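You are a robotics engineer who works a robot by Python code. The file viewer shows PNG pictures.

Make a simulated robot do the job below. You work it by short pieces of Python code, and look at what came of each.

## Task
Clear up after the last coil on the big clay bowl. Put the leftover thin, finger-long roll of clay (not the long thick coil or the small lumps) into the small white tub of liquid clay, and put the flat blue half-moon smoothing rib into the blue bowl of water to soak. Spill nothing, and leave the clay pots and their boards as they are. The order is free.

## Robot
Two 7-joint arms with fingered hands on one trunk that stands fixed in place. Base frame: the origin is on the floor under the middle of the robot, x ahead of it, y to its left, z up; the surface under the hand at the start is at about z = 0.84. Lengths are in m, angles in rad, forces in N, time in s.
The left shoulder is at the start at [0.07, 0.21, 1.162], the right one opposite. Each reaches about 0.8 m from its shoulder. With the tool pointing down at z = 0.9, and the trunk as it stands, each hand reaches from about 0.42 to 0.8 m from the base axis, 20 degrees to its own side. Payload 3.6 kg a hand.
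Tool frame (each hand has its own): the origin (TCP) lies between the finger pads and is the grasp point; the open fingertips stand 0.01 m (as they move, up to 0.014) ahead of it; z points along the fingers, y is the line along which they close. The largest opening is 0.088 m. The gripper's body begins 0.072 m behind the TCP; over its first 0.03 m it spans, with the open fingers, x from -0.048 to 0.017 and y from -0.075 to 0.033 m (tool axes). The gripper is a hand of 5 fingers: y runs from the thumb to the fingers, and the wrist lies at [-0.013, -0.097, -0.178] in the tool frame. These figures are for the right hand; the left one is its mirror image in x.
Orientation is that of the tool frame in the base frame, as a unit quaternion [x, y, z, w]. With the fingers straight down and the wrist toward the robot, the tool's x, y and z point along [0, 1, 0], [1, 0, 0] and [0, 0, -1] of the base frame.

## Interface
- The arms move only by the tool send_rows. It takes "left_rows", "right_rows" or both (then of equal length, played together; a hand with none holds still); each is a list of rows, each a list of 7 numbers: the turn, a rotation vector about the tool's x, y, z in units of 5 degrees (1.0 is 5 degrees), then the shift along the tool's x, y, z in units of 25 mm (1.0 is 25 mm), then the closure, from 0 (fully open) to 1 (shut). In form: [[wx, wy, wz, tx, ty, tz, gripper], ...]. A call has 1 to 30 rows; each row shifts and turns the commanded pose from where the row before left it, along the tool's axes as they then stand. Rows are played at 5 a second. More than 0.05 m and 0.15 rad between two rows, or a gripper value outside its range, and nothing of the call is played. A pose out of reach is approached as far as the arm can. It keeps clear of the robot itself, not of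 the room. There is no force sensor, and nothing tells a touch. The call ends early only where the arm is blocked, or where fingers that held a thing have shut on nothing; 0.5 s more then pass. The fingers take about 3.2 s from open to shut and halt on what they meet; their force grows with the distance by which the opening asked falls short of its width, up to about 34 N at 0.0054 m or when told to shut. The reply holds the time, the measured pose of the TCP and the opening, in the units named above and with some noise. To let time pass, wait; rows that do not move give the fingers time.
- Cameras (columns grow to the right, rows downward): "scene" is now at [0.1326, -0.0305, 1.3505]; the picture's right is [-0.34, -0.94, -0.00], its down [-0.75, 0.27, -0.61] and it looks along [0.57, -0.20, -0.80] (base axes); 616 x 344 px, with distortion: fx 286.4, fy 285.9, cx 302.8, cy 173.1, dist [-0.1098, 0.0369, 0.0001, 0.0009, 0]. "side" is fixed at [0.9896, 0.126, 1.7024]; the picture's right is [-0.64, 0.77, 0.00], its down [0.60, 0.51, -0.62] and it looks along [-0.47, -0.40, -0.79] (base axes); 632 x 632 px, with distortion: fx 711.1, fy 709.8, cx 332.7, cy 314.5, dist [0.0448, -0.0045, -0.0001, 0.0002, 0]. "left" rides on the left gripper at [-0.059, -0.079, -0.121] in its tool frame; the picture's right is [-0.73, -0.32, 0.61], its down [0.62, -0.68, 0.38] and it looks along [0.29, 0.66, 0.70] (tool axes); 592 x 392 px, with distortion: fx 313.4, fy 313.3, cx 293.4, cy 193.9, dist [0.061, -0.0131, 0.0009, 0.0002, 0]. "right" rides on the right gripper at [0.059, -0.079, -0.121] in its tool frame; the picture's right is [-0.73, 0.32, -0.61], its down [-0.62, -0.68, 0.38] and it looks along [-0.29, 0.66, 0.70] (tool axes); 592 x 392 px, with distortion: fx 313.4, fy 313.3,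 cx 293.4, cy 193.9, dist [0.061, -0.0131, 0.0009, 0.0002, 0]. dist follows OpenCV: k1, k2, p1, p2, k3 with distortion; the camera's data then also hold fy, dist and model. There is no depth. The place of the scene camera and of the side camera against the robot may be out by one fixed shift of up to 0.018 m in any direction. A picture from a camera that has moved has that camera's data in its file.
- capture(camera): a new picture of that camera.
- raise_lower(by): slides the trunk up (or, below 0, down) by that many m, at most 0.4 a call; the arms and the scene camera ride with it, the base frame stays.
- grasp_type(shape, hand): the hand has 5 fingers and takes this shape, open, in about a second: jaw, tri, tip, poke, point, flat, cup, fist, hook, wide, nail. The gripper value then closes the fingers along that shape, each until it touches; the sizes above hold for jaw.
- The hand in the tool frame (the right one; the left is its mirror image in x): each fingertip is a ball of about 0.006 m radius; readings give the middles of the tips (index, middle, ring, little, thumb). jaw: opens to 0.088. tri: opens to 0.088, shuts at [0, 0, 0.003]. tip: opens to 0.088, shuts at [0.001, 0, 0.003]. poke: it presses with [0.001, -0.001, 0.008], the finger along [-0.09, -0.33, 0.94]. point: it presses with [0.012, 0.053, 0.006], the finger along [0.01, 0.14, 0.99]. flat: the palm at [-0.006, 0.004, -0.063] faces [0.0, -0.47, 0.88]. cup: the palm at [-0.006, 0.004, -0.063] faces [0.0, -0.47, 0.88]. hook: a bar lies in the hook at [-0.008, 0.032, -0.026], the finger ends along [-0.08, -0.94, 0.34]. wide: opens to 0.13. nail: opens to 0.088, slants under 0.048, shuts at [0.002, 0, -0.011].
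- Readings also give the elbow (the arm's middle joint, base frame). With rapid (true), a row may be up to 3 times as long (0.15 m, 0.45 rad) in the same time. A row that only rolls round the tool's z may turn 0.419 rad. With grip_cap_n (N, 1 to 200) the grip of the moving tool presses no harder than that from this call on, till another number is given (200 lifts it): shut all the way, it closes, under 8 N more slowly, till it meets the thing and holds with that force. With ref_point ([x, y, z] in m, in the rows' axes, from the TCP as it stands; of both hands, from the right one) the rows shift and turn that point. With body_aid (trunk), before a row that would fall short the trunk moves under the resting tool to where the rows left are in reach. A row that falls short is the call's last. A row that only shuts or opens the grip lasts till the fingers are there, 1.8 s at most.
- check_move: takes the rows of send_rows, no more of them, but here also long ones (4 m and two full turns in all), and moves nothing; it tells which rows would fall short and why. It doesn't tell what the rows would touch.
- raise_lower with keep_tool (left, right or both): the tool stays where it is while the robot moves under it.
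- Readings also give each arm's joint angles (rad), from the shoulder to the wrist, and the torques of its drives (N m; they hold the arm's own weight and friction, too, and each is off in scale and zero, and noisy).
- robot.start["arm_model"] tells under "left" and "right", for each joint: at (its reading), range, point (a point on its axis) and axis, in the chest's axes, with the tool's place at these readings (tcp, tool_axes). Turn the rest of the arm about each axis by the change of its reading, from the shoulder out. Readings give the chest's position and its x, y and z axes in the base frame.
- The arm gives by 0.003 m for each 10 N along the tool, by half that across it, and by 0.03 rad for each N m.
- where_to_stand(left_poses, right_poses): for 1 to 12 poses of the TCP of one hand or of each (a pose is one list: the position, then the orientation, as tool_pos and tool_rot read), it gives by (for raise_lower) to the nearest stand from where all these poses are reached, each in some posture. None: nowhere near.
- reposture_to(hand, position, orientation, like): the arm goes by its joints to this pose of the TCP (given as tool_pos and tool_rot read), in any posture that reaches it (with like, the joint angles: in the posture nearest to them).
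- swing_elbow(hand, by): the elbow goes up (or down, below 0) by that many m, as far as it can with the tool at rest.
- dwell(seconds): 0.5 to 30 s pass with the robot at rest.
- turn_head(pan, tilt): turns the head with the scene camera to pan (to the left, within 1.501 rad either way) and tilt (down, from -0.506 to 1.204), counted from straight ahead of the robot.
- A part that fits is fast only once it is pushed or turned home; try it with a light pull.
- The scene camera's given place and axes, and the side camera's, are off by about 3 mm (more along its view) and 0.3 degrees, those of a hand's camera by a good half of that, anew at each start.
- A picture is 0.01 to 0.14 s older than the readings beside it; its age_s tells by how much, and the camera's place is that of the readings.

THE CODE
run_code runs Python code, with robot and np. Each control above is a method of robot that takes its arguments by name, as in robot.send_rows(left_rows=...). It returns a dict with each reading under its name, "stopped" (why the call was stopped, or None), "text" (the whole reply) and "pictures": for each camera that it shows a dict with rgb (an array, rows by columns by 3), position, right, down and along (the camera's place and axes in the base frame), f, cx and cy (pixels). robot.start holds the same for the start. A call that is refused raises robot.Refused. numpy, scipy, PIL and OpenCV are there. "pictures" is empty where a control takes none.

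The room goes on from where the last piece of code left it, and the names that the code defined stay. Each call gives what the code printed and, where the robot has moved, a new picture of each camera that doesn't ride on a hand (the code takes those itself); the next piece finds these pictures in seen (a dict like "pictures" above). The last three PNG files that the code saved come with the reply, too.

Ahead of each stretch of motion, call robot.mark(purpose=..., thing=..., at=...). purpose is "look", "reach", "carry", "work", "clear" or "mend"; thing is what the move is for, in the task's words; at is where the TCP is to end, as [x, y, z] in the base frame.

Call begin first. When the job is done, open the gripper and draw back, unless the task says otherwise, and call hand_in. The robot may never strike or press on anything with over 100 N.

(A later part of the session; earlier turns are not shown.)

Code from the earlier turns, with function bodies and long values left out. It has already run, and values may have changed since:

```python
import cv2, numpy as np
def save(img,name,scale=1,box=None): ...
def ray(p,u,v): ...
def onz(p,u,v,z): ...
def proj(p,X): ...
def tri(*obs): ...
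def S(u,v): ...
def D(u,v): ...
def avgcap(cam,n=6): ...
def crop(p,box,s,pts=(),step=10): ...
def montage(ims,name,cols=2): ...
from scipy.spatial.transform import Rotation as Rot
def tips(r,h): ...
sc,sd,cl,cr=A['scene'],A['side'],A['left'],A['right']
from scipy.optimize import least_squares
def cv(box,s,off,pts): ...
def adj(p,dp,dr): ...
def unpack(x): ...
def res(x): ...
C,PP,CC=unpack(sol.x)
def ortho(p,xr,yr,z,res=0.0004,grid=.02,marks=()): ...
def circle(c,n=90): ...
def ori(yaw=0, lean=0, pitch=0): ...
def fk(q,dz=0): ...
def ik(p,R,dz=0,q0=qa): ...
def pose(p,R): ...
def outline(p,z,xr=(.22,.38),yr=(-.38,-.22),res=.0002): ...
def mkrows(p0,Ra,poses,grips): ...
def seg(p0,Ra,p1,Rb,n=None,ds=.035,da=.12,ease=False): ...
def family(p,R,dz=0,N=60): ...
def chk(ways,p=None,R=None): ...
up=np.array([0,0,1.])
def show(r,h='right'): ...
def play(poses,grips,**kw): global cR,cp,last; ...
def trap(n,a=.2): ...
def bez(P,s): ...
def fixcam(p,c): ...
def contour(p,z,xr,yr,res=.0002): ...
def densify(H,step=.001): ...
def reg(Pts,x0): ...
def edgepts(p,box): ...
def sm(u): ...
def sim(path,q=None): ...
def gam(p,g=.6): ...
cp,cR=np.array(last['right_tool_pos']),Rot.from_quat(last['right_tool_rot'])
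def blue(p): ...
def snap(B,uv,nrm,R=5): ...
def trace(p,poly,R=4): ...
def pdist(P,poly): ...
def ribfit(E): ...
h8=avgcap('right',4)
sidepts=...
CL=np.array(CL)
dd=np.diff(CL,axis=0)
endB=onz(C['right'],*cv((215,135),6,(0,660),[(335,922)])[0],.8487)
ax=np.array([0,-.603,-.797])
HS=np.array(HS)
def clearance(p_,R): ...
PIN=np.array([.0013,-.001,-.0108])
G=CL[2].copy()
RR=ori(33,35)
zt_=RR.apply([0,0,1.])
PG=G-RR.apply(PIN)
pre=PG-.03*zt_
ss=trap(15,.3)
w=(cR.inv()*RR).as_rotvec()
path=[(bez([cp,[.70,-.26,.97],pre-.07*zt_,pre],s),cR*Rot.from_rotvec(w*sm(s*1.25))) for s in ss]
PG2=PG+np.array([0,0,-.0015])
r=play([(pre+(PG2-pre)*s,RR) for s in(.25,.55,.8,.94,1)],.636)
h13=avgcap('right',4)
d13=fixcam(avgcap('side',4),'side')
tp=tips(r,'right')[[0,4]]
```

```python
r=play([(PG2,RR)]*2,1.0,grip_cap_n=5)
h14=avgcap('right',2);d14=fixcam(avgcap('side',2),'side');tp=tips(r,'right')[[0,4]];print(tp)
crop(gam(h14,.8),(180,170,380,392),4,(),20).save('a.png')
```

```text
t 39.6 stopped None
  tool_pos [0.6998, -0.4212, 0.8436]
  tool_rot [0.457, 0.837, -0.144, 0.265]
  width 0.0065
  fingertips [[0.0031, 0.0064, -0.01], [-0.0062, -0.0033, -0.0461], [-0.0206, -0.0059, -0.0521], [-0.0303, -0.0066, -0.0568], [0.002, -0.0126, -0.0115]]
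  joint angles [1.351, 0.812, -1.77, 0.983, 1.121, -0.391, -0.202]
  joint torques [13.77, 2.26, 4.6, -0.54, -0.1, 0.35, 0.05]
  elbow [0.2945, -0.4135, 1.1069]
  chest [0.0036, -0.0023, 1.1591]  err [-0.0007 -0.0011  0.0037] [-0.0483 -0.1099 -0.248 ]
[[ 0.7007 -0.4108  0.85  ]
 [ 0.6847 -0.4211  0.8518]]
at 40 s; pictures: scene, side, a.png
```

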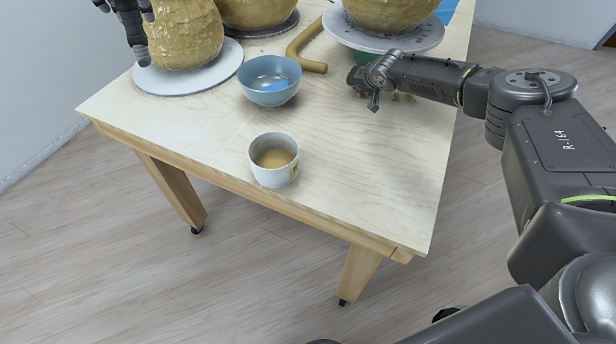

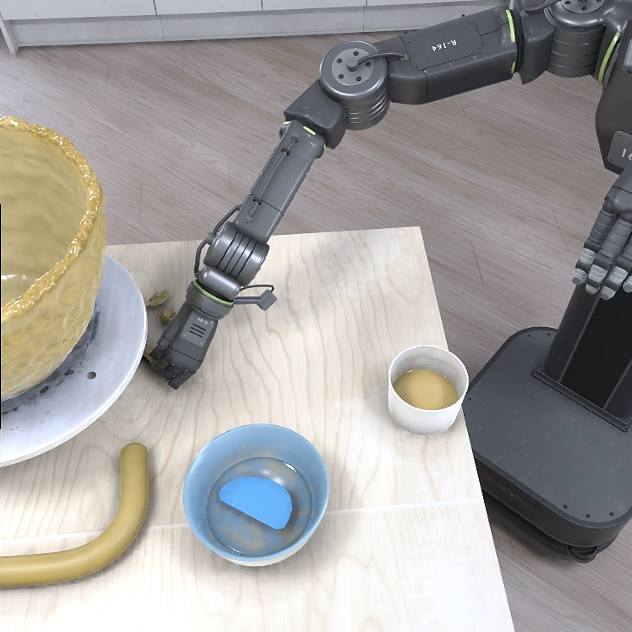

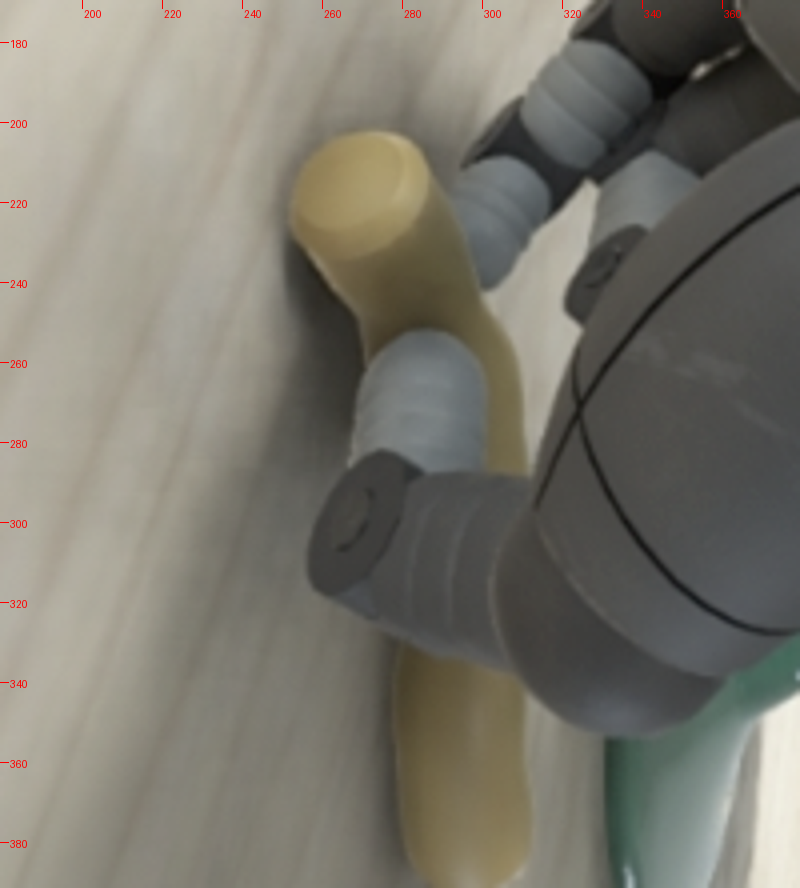

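```python
h15=avgcap('right',4)
ov=np.dstack([h14['rgb'][...,0],h15['rgb'][...,0],h15['rgb'][...,0]]);q_=dict(h8);q_['rgb']=ov
montage([crop(gam(h15,.7),(230,180,340,330),6),crop(gam(q_,.7),(230,180,340,330),6)],'a.png')
```

```text
at 40 s; pictures: a.png
```

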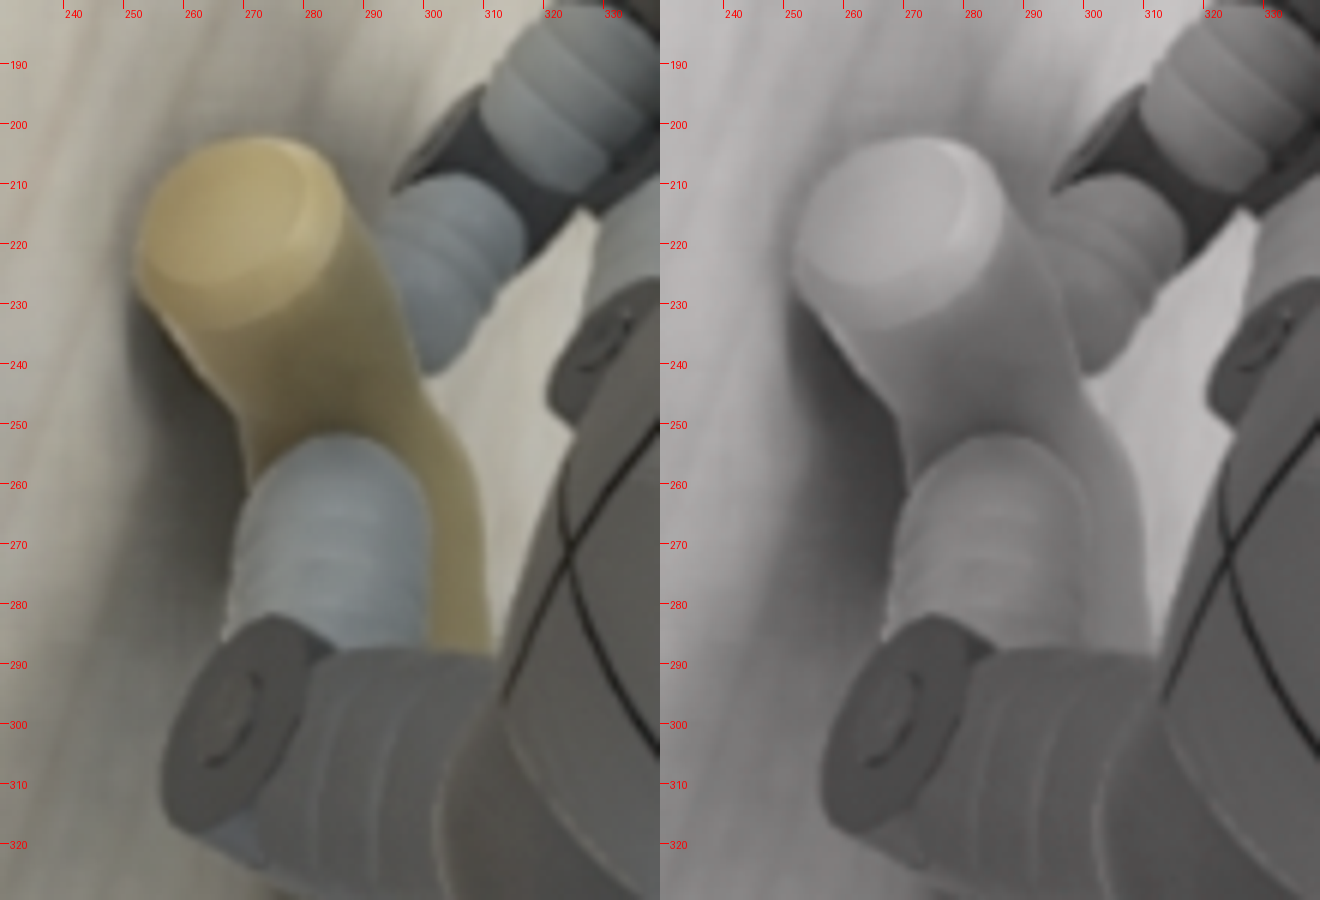

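```python
robot.mark(purpose='carry',thing='thin roll of clay',at=[.514,-.09,.89])
out=np.array([-.55,.83,0])
path=[(PG2+out*a_+up*z,RR) for a_,z in((.002,.006),(.007,.014),(.016,.022),(.026,.029))]
print([clearance(*q_)[0] for q_ in path])
r=play(path,1.0)
h16=avgcap('right',2);d16=fixcam(avgcap('side',2),'side');s16=fixcam(avgcap('scene',2),'scene');tp=tips(r,'right')[[0,4]];print(tp)
ov=np.dstack([h15['rgb'][...,0],h16['rgb'][...,0],h16['rgb'][...,0]]);q_=dict(h8);q_['rgb']=ov
montage([crop(gam(h16,.8),(200,170,380,392),4,(),20),crop(gam(q_,.8),(200,170,380,392),4,(),20)],'a.png')
montage([crop(d16,(110,260,290,440),4,proj(d16,tp),step=20),crop(s16,(310,20,430,140),6,proj(s16,tp))],'b.png')
```

```text
[np.float64(0.017), np.float64(0.016), np.float64(0.018), np.float64(0.024)]
t 41.0 stopped None
  tool_pos [0.6876, -0.3971, 0.8703]
  tool_rot [0.456, 0.838, -0.143, 0.265]
  width 0.0061
  fingertips [[0.0031, 0.0064, -0.01], [-0.0072, -0.0021, -0.0485], [-0.0209, -0.0048, -0.0539], [-0.0311, -0.005, -0.0578], [0.002, -0.0126, -0.0115]]
  joint angles [1.393, 0.892, -1.737, 1.199, 0.941, -0.51, -0.03]
  joint torques [14.19, 2.14, 5.7, -0.11, -0.15, 0.51, 0.06]
  elbow [0.2806, -0.4314, 1.1168]
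  chest [0.0035, -0.0023, 1.1591]  err [0.0014 0.0014 0.0014] [ 0.0339 -0.1153 -0.0696]
[[ 0.6885 -0.3867  0.8767]
 [ 0.6725 -0.397   0.8785]]
at 41 s; pictures: scene, side, a.png, b.png
```

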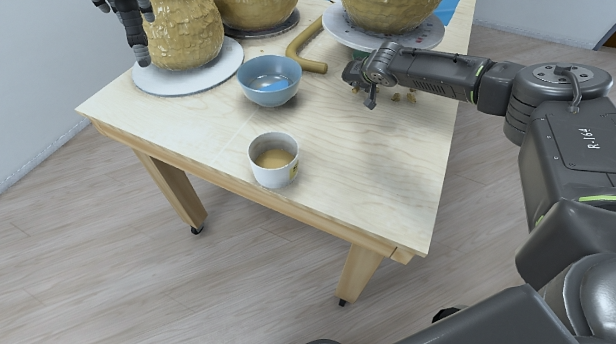

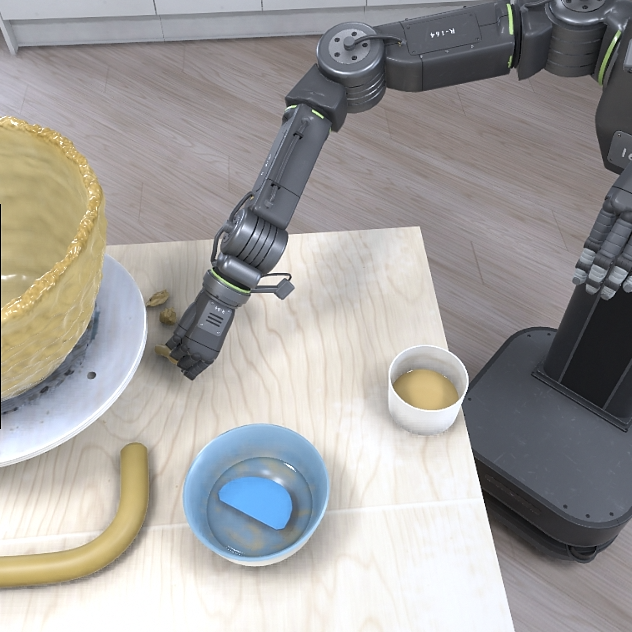

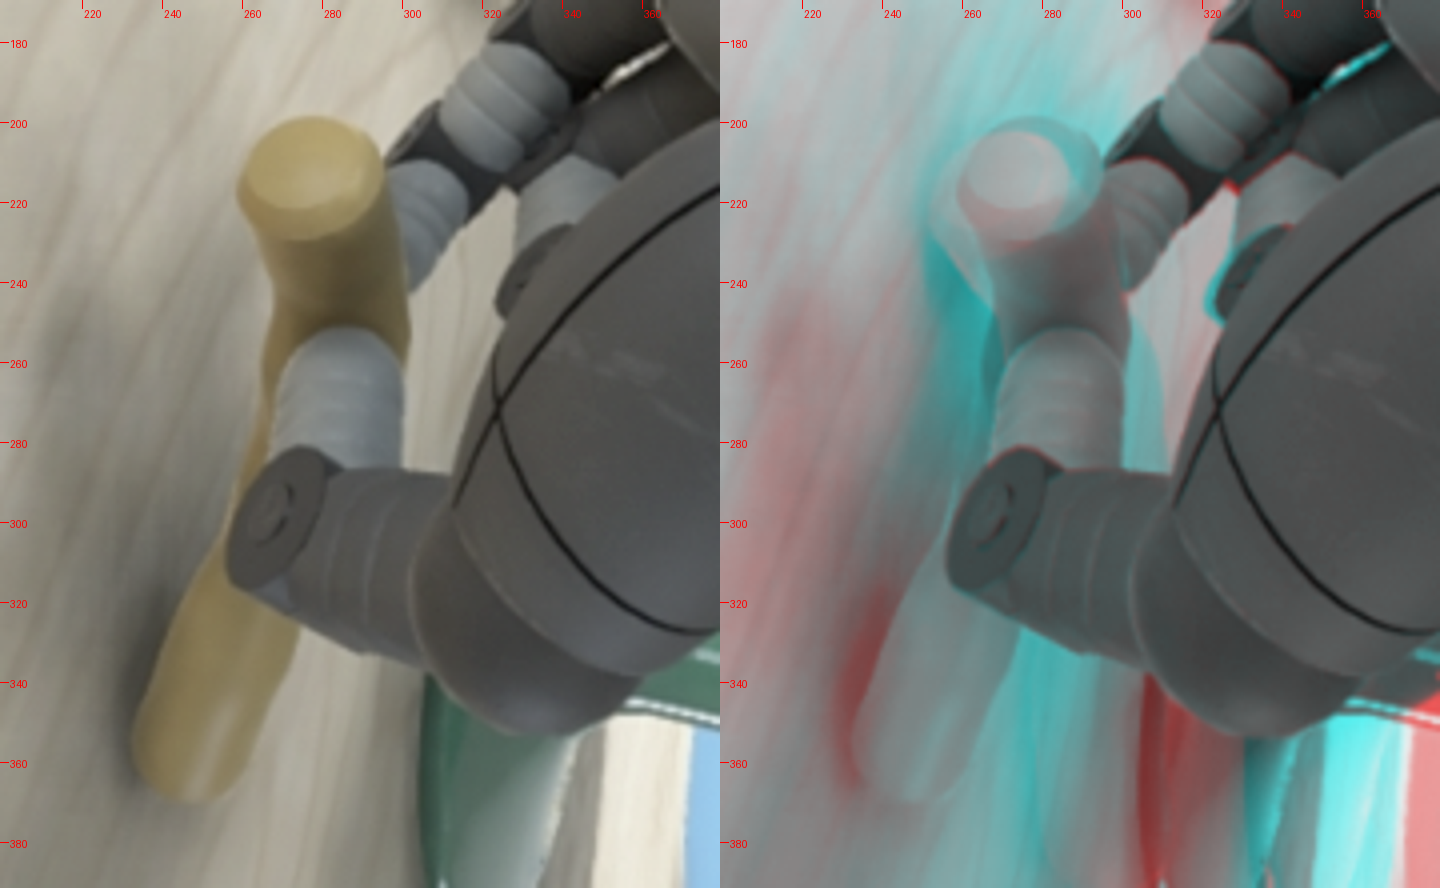

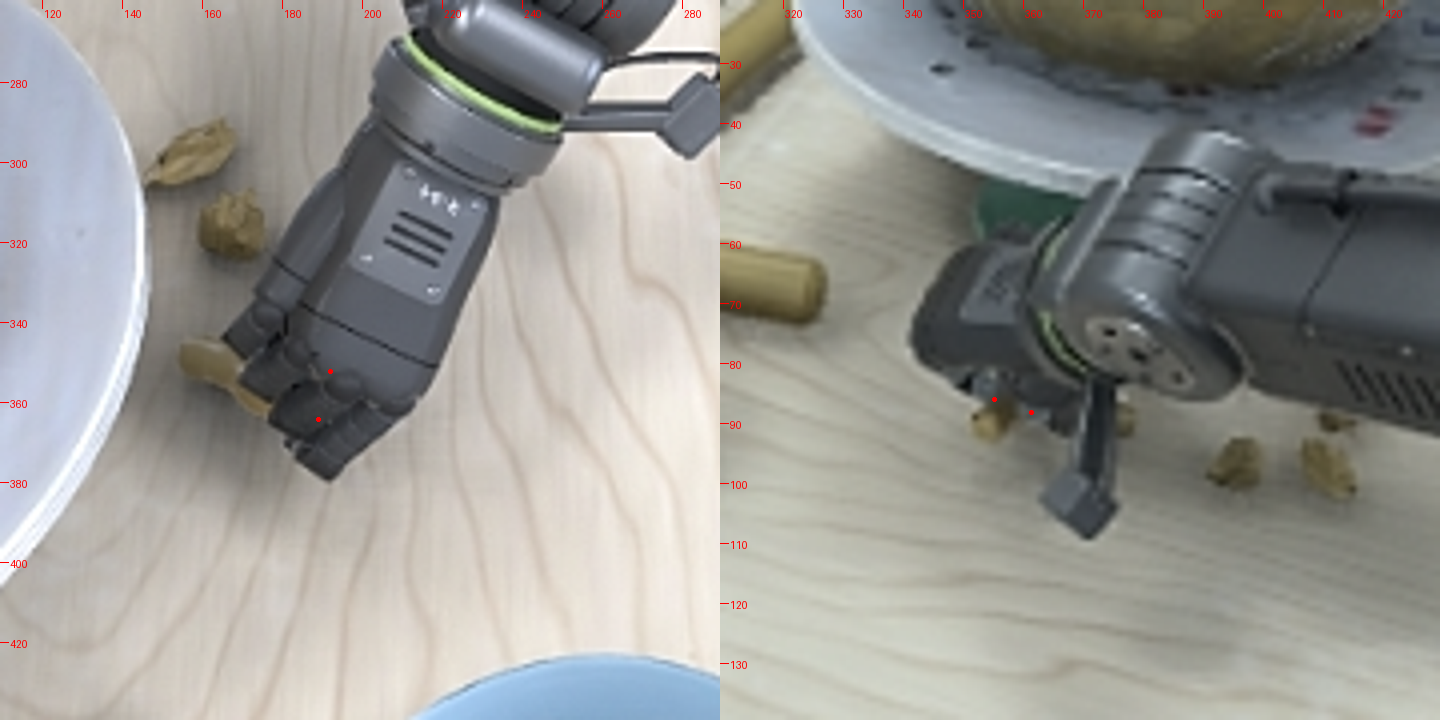

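```python
PIN=np.array([.0025,-.003,-.0108])
RT=ori(20,5);tc=CC['tub'][:3]
xh=np.array([-np.sin(np.radians(20)),np.cos(np.radians(20)),0]);yh=np.array([np.cos(np.radians(20)),np.sin(np.radians(20)),0])
topT=np.r_[tc[:2],1.003]+.012*yh+.004*xh-RT.apply(PIN)
ss=trap(17,.3);w=(cR.inv()*RT).as_rotvec()
path=[(bez([cp,[.645,-.345,.955],[.585,-.245,1.02],topT],s),cR*Rot.from_rotvec(w*sm((s-.1)/.8))) for s in ss]
for p_,R in path: print(p_,clearance(p_,R),round(np.hypot(*(p_[:2]-tc[:2])),3))
q=sim(path[::4]);print(fk(q)[2])
r=chk(path+[(topT-.09*up,RT)])
if 'every row' in r['text'] and min(clearance(*q_).min() for q_ in path)>.015:
    r=play(path,1.0)
    h17=avgcap('right',1);d17=fixcam(avgcap('side',1),'side');s17=fixcam(avgcap('scene',1),'scene');tp=tips(r,'right')[[0,4]];print(tp)
    crop(h17,(0,0,592,392),2,proj(h17,circle(CC['tub'],40)),50).save('a.png')
    montage([crop(d17,(350,270,530,450),4,proj(d17,tp),step=20),crop(s17,(210,70,330,200),6,proj(s17,tp))],'b.png')
```

```text
[ 0.6852 -0.3972  0.871 ] [0.024 0.101 0.162 0.041] 0.333
[ 0.6821 -0.3931  0.8773] [0.025 0.098 0.159 0.047] 0.328
[ 0.6768 -0.3859  0.8877] [0.026 0.095 0.153 0.057] 0.319
[ 0.669  -0.375   0.9017] [0.037 0.091 0.147 0.071] 0.306
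[ 0.6586 -0.3596  0.9188] [0.054 0.087 0.141 0.089] 0.287
[ 0.6462 -0.3404  0.9367] [0.073 0.087 0.139 0.108] 0.265
[ 0.6332 -0.3193  0.9529] [0.094 0.092 0.142 0.126] 0.24
[ 0.6198 -0.2964  0.9671] [0.116 0.1   0.15  0.141] 0.213
[ 0.6061 -0.2717  0.9789] [0.139 0.109 0.144 0.154] 0.185
[ 0.592  -0.2451  0.9883] [0.164 0.119 0.131 0.164] 0.155
[ 0.5777 -0.2168  0.9948] [0.192 0.129 0.119 0.172] 0.123
[ 0.5633 -0.1867  0.9983] [0.223 0.136 0.111 0.176] 0.09
[ 0.5505 -0.1587  0.9987] [0.252 0.142 0.106 0.176] 0.06
[ 0.5405 -0.136   0.9971] [0.276 0.148 0.105 0.175] 0.036
[ 0.5335 -0.1193  0.9949] [0.294 0.153 0.104 0.172] 0.021
[ 0.5292 -0.1091  0.9931] [0.305 0.156 0.103 0.171] 0.015
[ 0.5278 -0.1056  0.9925] [0.308 0.157 0.102 0.17 ] 0.015
[ 0.685 -0.397  0.871] [ 1.39  0.88 -1.74  1.18  0.95 -0.5  -0.04] 0.0 elb [ 0.28 -0.43  1.12] [0.037 0.158 0.121 0.175] tub 0.333
[ 0.659 -0.36   0.919] [ 1.47  0.97 -1.7   1.46  0.87 -0.7   0.1 ] 0.0 elb [ 0.27 -0.45  1.14] [0.083 0.198 0.163 0.217] tub 0.287
[ 0.606 -0.272  0.979] [ 1.58  0.99 -1.62  1.73  1.06 -0.99  0.36] 0.0 elb [ 0.26 -0.45  1.16] [0.183 0.258 0.232 0.297] tub 0.185
[ 0.551 -0.159  0.999] [ 1.61  0.88 -1.57  1.93  1.1  -1.16  0.77] 0.0 elb [ 0.29 -0.43  1.17] [0.305 0.346 0.328 0.398] tub 0.06
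[ 0.528 -0.106  0.992] [ 1.6   0.76 -1.57  2.    1.03 -1.24  0.95] 0.0 elb [ 0.31 -0.4   1.17] [0.361 0.398 0.381 0.452] tub 0.015
[[ 0.0703 -0.1425  1.1621]
 [ 0.0703 -0.2105  1.1621]
 [ 0.1368 -0.2741  1.1639]
 [ 0.3122 -0.4013  1.1685]
 [ 0.3704 -0.3229  1.1696]
 [ 0.4357 -0.136   1.1707]
 [ 0.4681 -0.1283  1.1269]]
every row is in reach
t 45.5 stopped None
  tool_pos [0.5291, -0.1053, 0.9908]
  tool_rot [0.574, 0.818, -0.027, 0.036]
  width 0.0036
  fingertips [[0.0029, 0.0047, -0.0096], [-0.0072, -0.0021, -0.0485], [-0.0209, -0.0048, -0.0539], [-0.0311, -0.005, -0.0578], [0.0034, -0.0115, -0.01]]
  joint angles [1.595, 0.759, -1.571, 2.004, 1.019, -1.253, 0.958]
  joint torques [12.16, 0.34, 6.48, 0.35, -0.43, 0.31, 0.02]
  elbow [0.3119, -0.4009, 1.1689]
  chest [0.0029, 0.0001, 1.16]  err [ 0.0013  0.0003 -0.0017] [-0.2005  0.1005 -0.1227]
[[ 0.5323 -0.1002  1.0001]
 [ 0.5169 -0.1052  1.0005]]
at 45 s; pictures: scene, side, a.png, b.png
```

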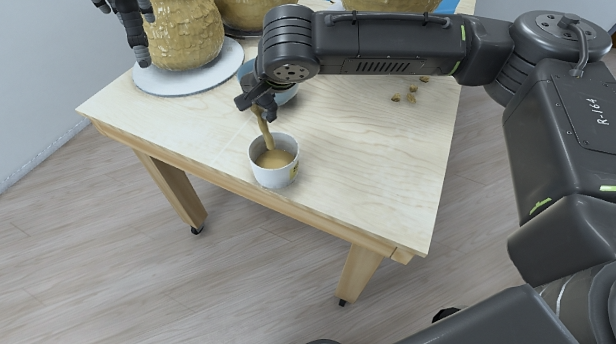

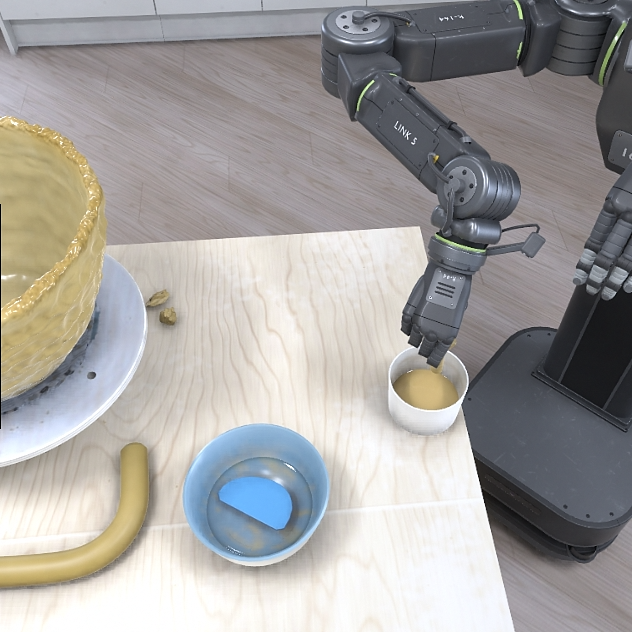

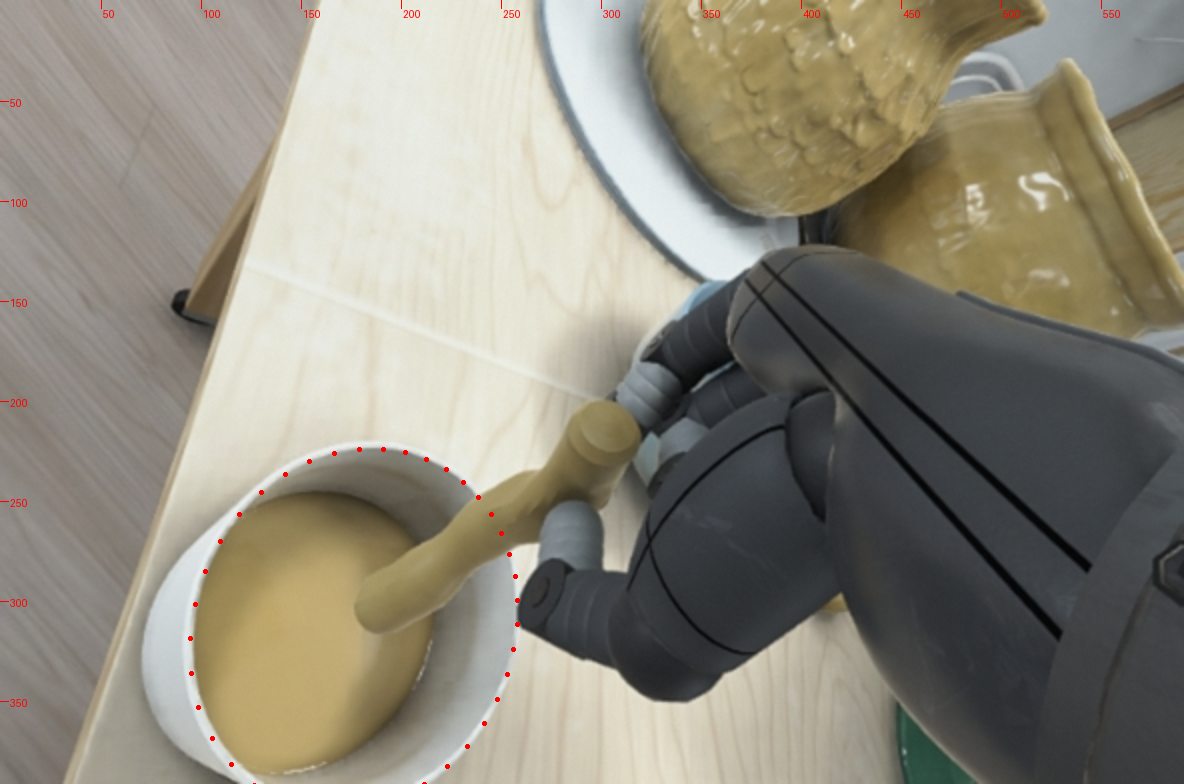

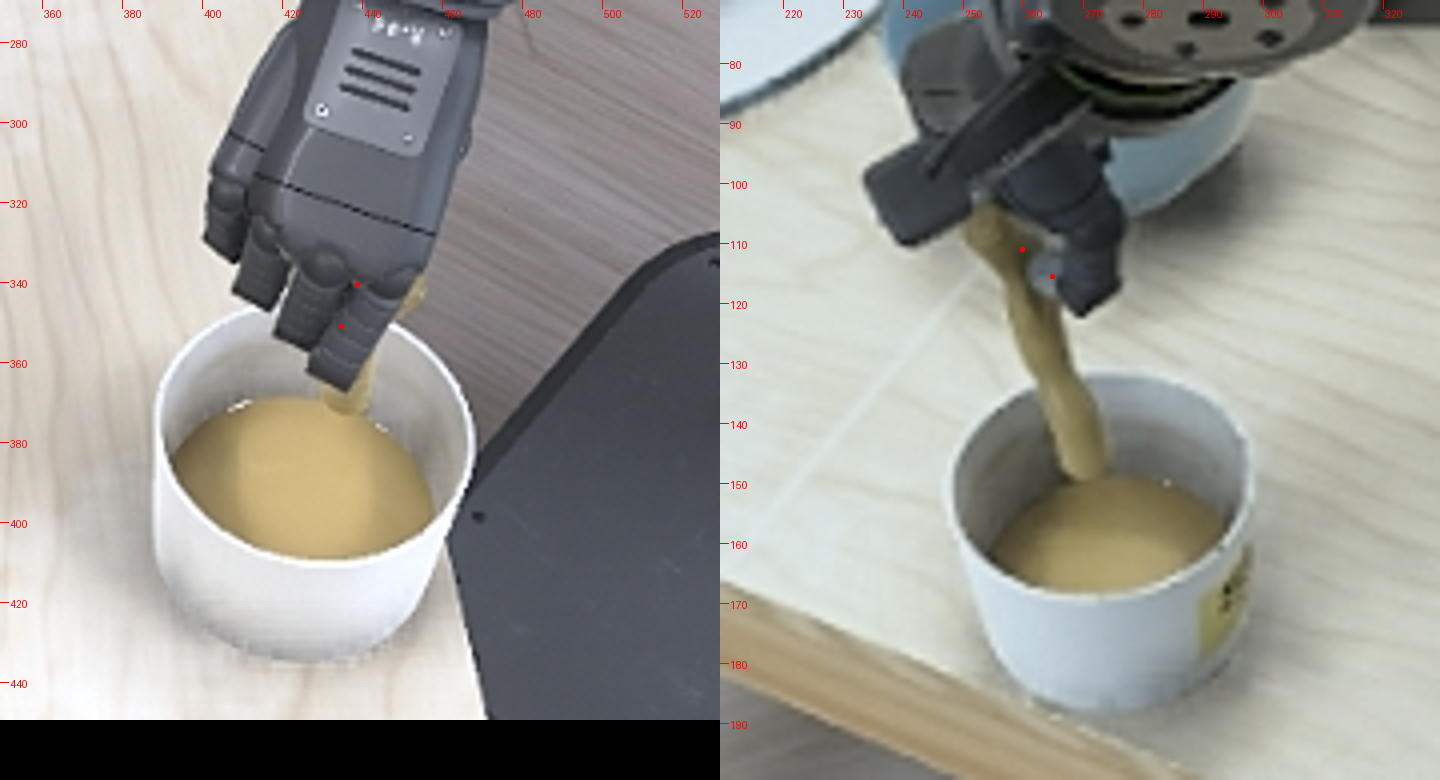

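```python
hc=dict(h17);hc['cx']+=2;hc['cy']-=2
lo,e=tri((hc,*cv((0,0),2,(0,0),[(381,605)])[0]),(d17,*cv((350,270),4,(0,0),[(344,400)])[0]),(s17,*cv((210,70),6,(720,0),[(1084,463)])[0]));print('low end',lo,lo-tc,e)
hi,e=tri((hc,*cv((0,0),2,(0,0),[(606,428)])[0]),(s17,*cv((210,70),6,(720,0),[(988,222)])[0]),(d17,*cv((350,270),4,(0,0),[(405,282)])[0]));print('top end',hi,hi-tc,e,np.linalg.norm(hi-lo))
uv=cv((0,0),2,(0,0),[(260,497),(320,492),(380,515),(420,565),(433,620),(415,690),(365,745),(295,772)])
s_=least_squares(lambda x:[np.hypot(*(onz(hc,*u,x[0])[:2]-tc[:2]))-x[1] for u in uv],[.87,.05]);print('slip',s_.x,s_.fun)
```

```text
low end [ 0.5074 -0.1062  0.9267] [-0.0065  0.0051  0.0145] [np.float64(0.0014619601112164592), np.float64(0.000523773635925551), np.float64(0.0012178827199034335)]
top end [ 0.5217 -0.0886  1.022 ] [0.0078 0.0227 0.1098] [np.float64(0.0009472697457543554), np.float64(0.0012227910152850852), np.float64(0.00029613351067648197)] 0.09796229113331761
slip [0.8509 0.0485] [ 0.0015 -0.0005 -0.0018 -0.0014  0.001   0.002   0.0006 -0.0013]
at 45 s; pictures: none, as the robot has not moved
```

```python
pin_now=tp.mean(0);off=cp-pin_now;off[2]=-.0095
def tubp(x_,y_,z): return np.r_[tc[:2],z]+x_*xh+y_*yh+off
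way=[(.002,.013,.996),(-.005,.0125,.984),(-.015,.012,.969),(-.026,.0115,.954),(-.034,.011,.941),(-.038,.011,.931),(-.037,.011,.925),(-.028,.010,.924),(-.016,.008,.922),(-.004,.006,.918),(.004,.005,.914),(.007,.005,.9125)]
path=[(tubp(*w_),RT) for w_ in way]
r=chk(path)
if 'every row' in r['text']:
    robot.mark(purpose='carry',thing='thin roll of clay',at=[float(v) for v in path[-1][0]])
    r=play(path,1.0)
    h18=avgcap('right',1);d18=fixcam(avgcap('side',1),'side');s18=fixcam(avgcap('scene',1),'scene');tp2=tips(r,'right')[[0,4]];print(tp2)
    crop(h18,(0,0,592,392),2,proj(h18,circle(CC['tub'],40)),50).save('a.png')
    montage([crop(d18,(350,290,510,450),4,proj(d18,circle(CC['tub'],20)),step=20),crop(s18,(220,90,330,200),6)],'b.png')
```

```text
every row is in reach
t 48.2 stopped None
  tool_pos [0.5202, -0.1063, 0.9045]
  tool_rot [0.574, 0.818, -0.027, 0.037]
  width 0.0042
  fingertips [[0.0031, 0.0056, -0.0109], [-0.0072, -0.0021, -0.0485], [-0.0209, -0.0048, -0.0539], [-0.0311, -0.005, -0.0578], [0.0021, -0.0117, -0.0122]]
  joint angles [1.421, 0.763, -1.646, 2.005, 0.791, -1.159, 1.044]
  joint torques [10.6, 0.45, 5.26, 1.1, -0.27, -0.05, 0.06]
  elbow [0.3063, -0.4013, 1.124]
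  chest [0.0036, 0.0, 1.1629]  err [ 0.0008 -0.0004  0.0015] [-0.2661  0.0068 -0.1198]
[[ 0.5241 -0.1005  0.9151]
 [ 0.5081 -0.1073  0.9165]]
at 49 s; pictures: scene, side, a.png, b.png
```

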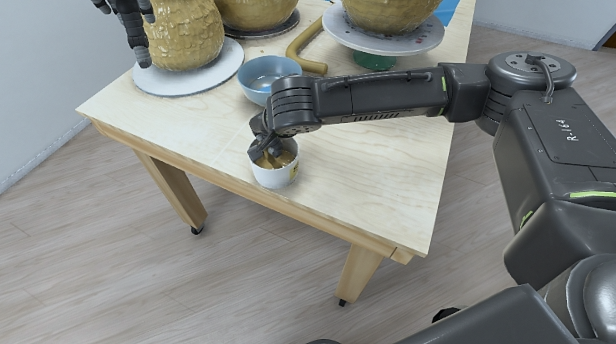

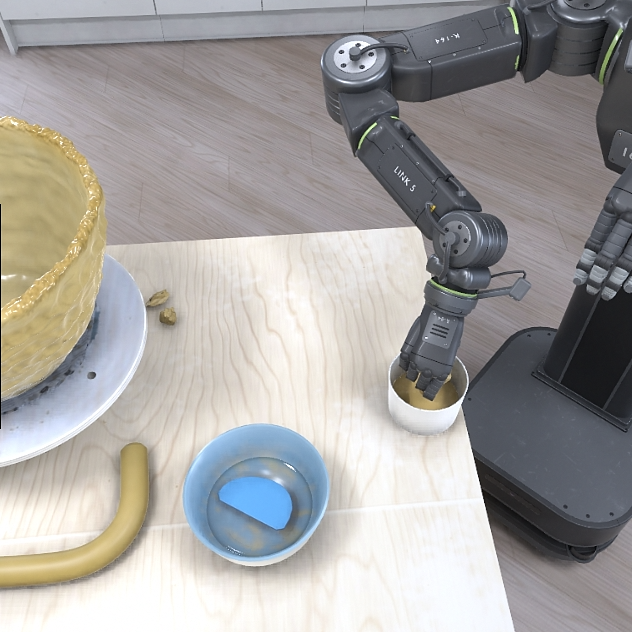

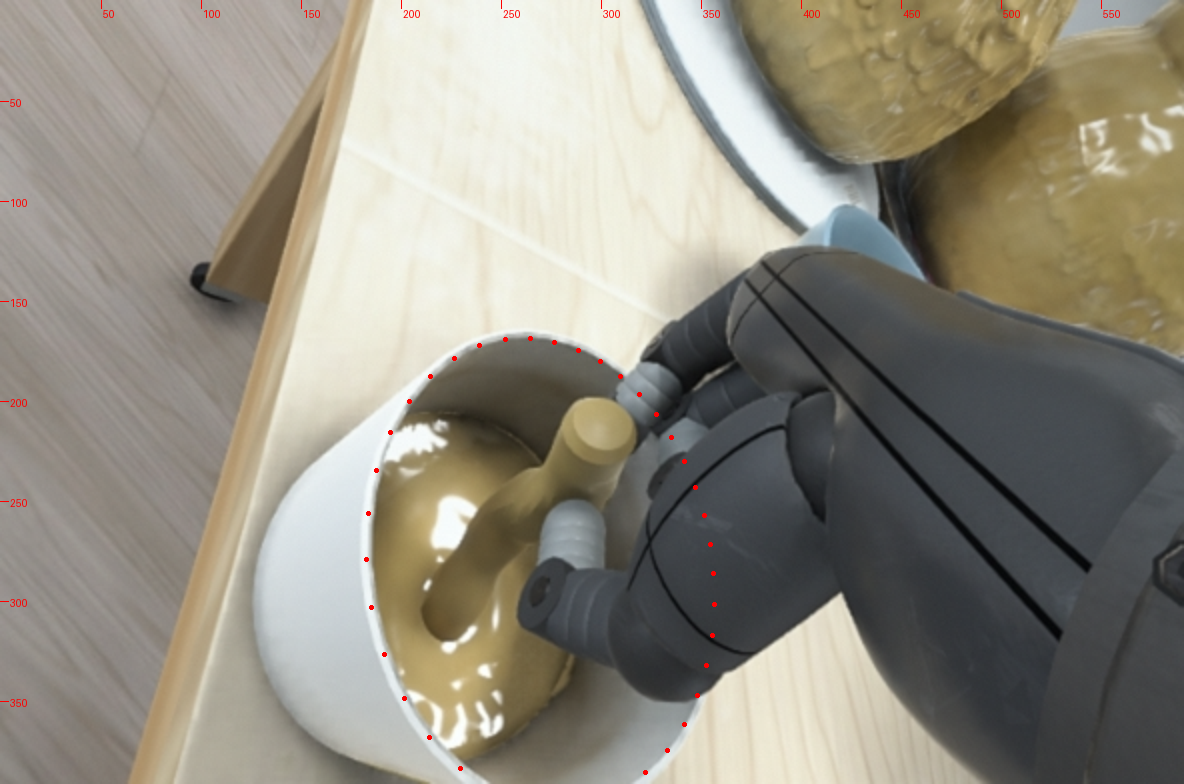

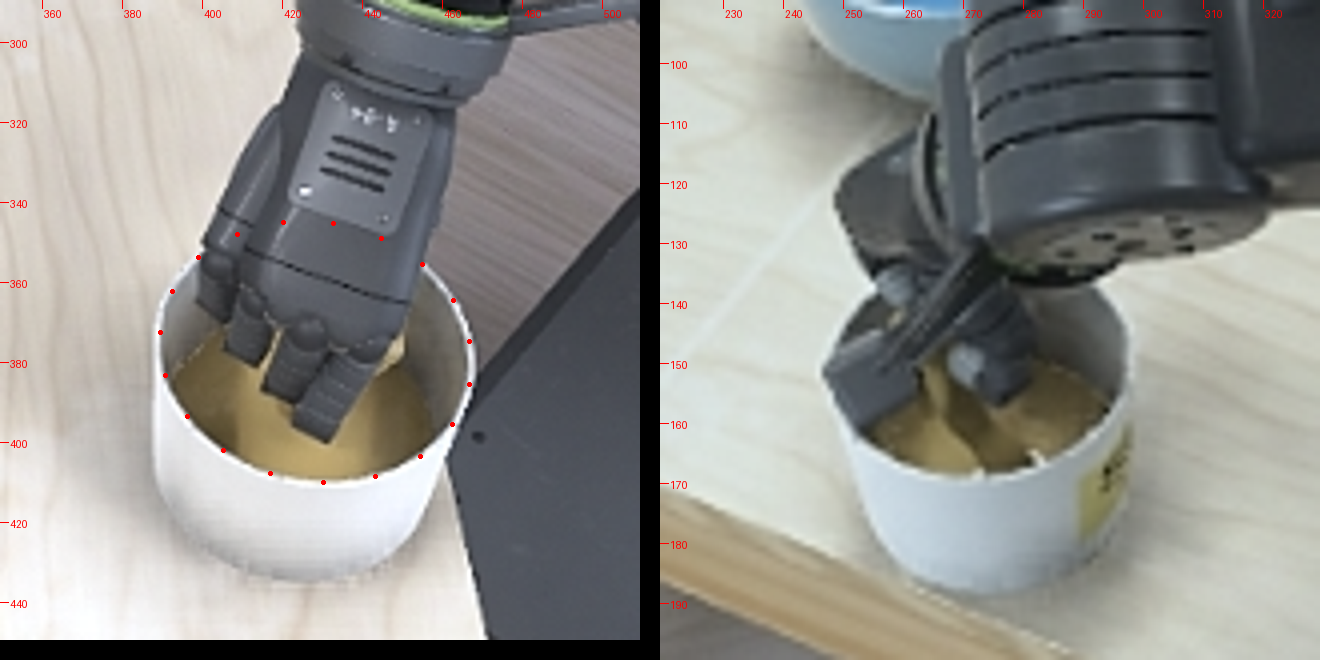

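```python
hc=dict(avgcap('right',2));hc['cx']+=2;hc['cy']-=2
uv=cv((0,0),2,(0,0),[(430,412),(480,419),(520,440),(575,660),(545,715),(500,750)])
s_=least_squares(lambda x:[np.hypot(*(onz(hc,*u,x[0])[:2]-tc[:2]))-x[1] for u in uv],[.87,.05]);print('slip',s_.x,s_.fun)
for z in(.855,.862,.87):
    X=onz(hc,223,304,z)-tc;print(z,X@xh,X@yh)
X=tp2.mean(0)-tc;print('pinch',X@xh,X@yh,tp2.mean(0)[2])
crop(gam(hc,.8),(120,150,380,392),4,(),20).save('a.png')
```

```text
slip [0.8615 0.0469] [-0.0009 -0.0015 -0.0015  0.001   0.0018  0.0012]
0.855 -0.004294169263596883 -0.010258357618520642
0.862 -0.0010588833021317112 -0.012801675807127762
0.87 0.0026385863681142284 -0.01570832516553598
pinch 0.006173673203198067 0.004613397940902438 0.9157689323851951
at 52 s; pictures: a.png
```

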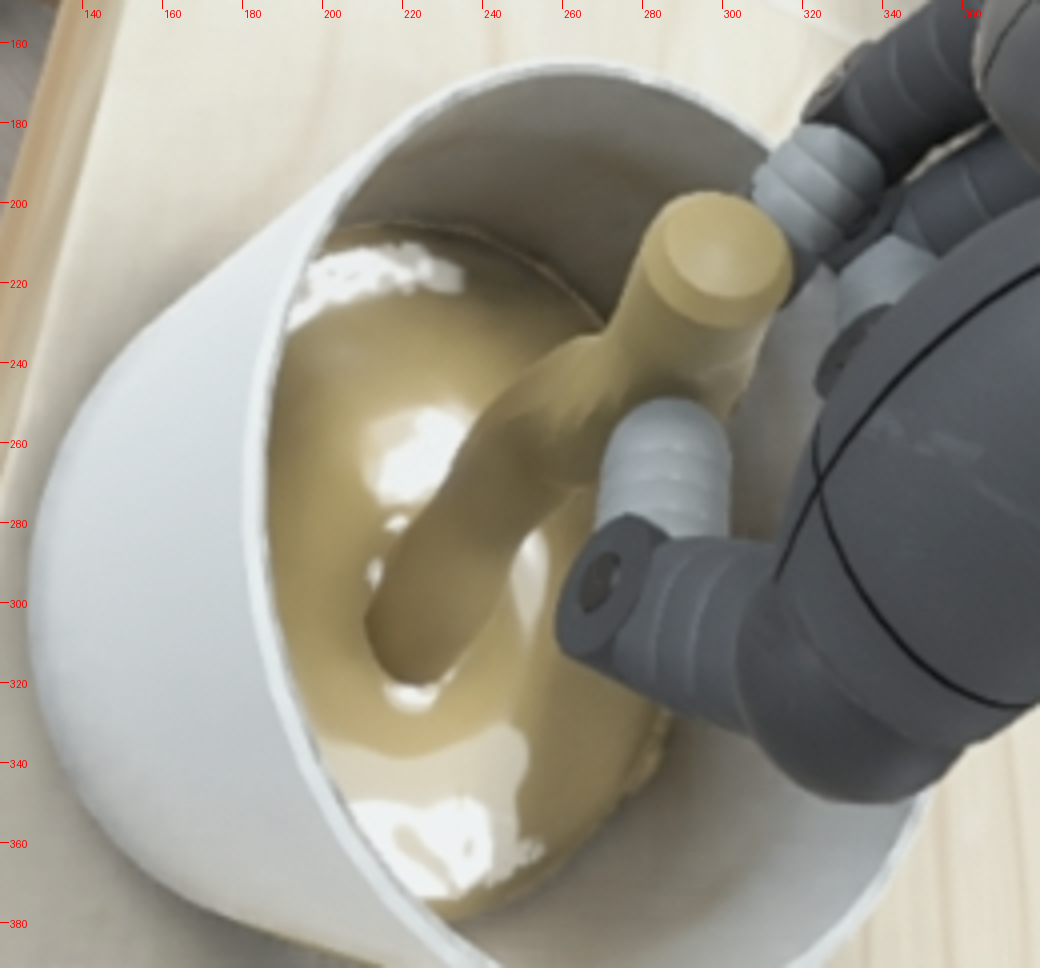

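```python
e0=cp.copy();endp=np.array([.47,-.27,1.03])
path=[(e0,RT),(e0-.004*xh+.004*up,RT),(e0-.011*xh+.014*up,RT),(e0-.018*xh+.03*up,RT)]
e1=path[-1][0]
path+=[(bez([e1,e1-.03*xh+.08*up,endp],s),ori(20-8*s,5-5*s)) for s in(.13,.28,.44,.6,.75,.87,.96,1)]
grips=[.68,.68,.62,.52]+list(np.linspace(.45,0,8))
r=chk(path)
if 'every row' in r['text']:
    robot.mark(purpose='clear',thing='thin roll of clay',at=[float(v) for v in endp])
    r=play(path,grips,grip_cap_n=200)
    d19=fixcam(avgcap('side',4),'side');s19=fixcam(avgcap('scene',4),'scene');l19=avgcap('left',3);h19=avgcap('right',3)
    montage([crop(d19,(370,320,490,440),5,step=20),crop(s19,(235,120,315,200),8),crop(l19,(370,0,592,290),2,step=20),crop(h19,(0,0,592,392),1,step=50)],'a.png')
    save(np.abs(d19['rgb'].astype(int)-sd['rgb'].astype(int)).clip(0,63)*4,'diff.png',1.5)
```

```text
every row is in reach
t 57.9 stopped None
  tool_pos [0.4708, -0.2705, 1.0318]
  tool_rot [0.629, 0.778, 0.0, 0.002]
  width 0.088
  fingertips [[0.0009, 0.049, 0.0021], [-0.0074, -0.0035, -0.0405], [-0.021, -0.0058, -0.0472], [-0.0294, -0.0076, -0.0522], [-0.0002, -0.051, 0.0007]]
  joint angles [1.625, 1.344, -1.456, 2.206, 1.267, -1.19, 0.71]
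  joint torques [8.05, 0.17, 5.74, -0.47, -0.21, 0.33, 0.0]
  elbow [0.1675, -0.5011, 1.1711]
  chest [0.0028, -0.0006, 1.1611]  err [ 0.0008 -0.0005  0.0018] [-0.1442 -0.178   0.0901]
at 60 s; pictures: scene, side, a.png, diff.png
```

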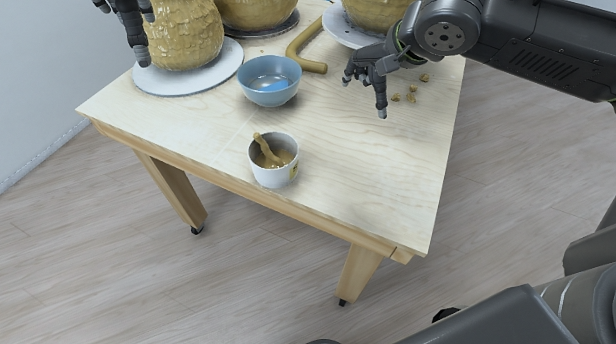

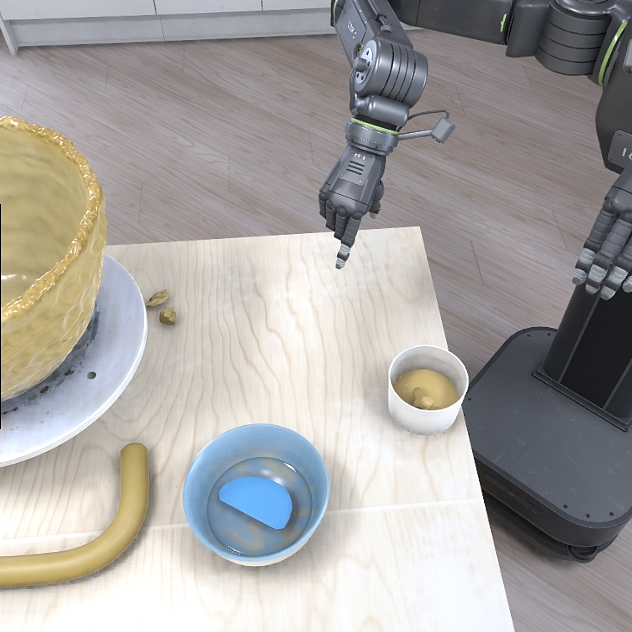

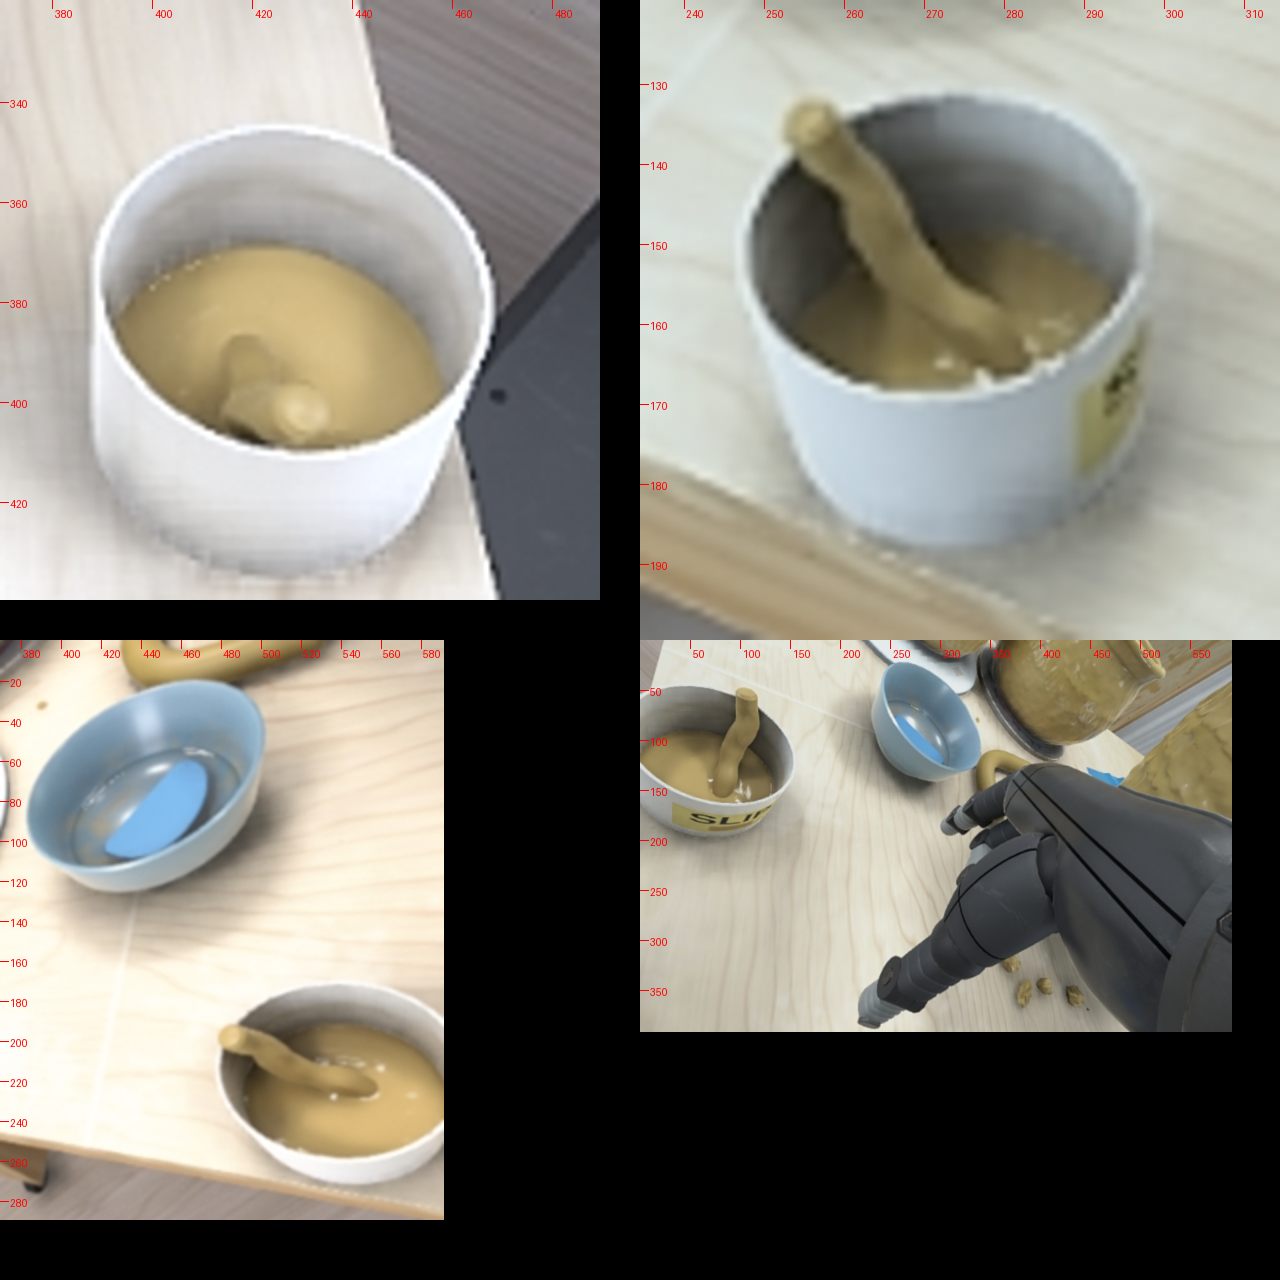

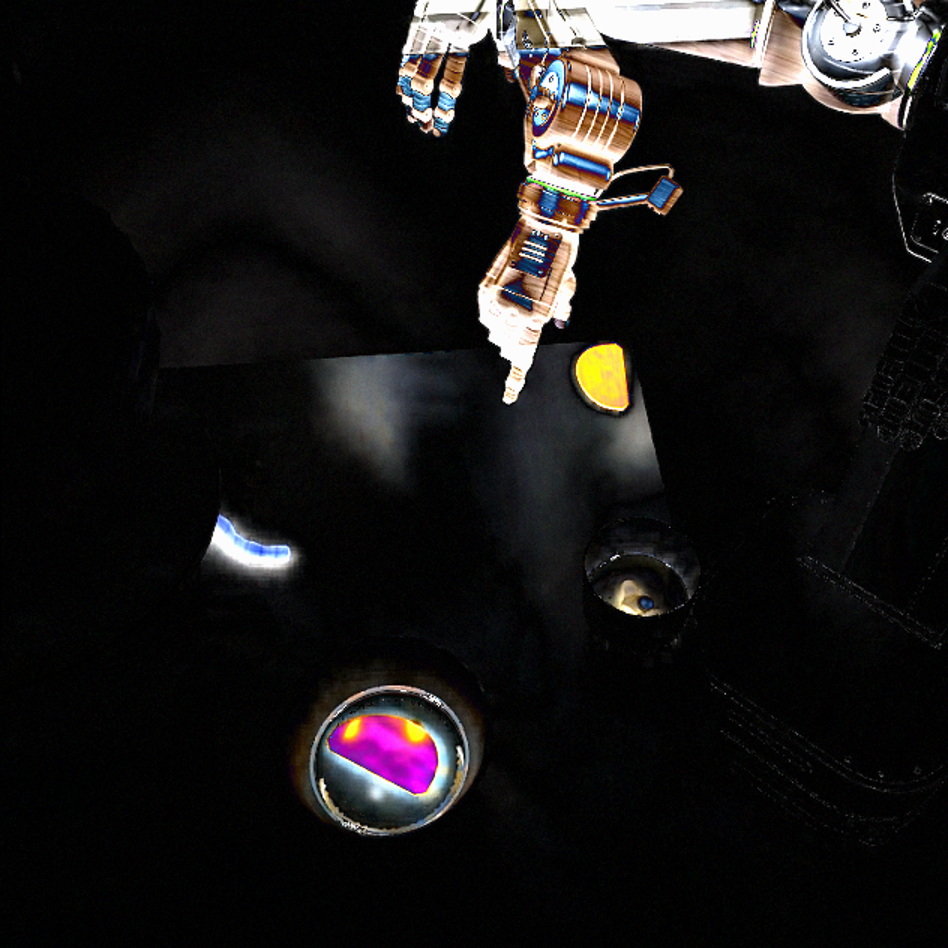

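```python
l20=fixcam(avgcap('left',3),'left');s20=fixcam(avgcap('scene',4),'scene');h20=avgcap('right',3)
X,e=tri((d19,*cv((370,320),5,(0,0),[(303,410)])[0]),(s19,*cv((235,120),8,(640,0),[(812,122)])[0]));print('top end',X,'over rim',X[2]-tc[2],'radius',np.hypot(*(X-tc)[:2]),e)
X,e=tri((s19,*cv((235,120),8,(640,0),[(1005,352)])[0]),(l19,*cv((370,0),2,(0,640),[(366,1086)])[0]));print('at slip',X,np.hypot(*(X-tc)[:2]),e)
print('change',np.abs(h20['rgb'][40:200,:160].astype(int)-h19['rgb'][40:200,:160]).mean())
crop(h20,(0,10,360,210),3,step=50).save('a.png')
```

```text
top end [ 0.5508 -0.0863  0.925 ] over rim 0.012849888645236729 radius 0.04461094957140563 [np.float64(0.001931896749357456), np.float64(0.0019318967493574372)]
at slip [ 0.5103 -0.125   0.8651] 0.014204846261590976 [np.float64(0.001969019714360852), np.float64(0.0019690197143609066)]
change 8.345924479166667
at 64 s; pictures: a.png
```

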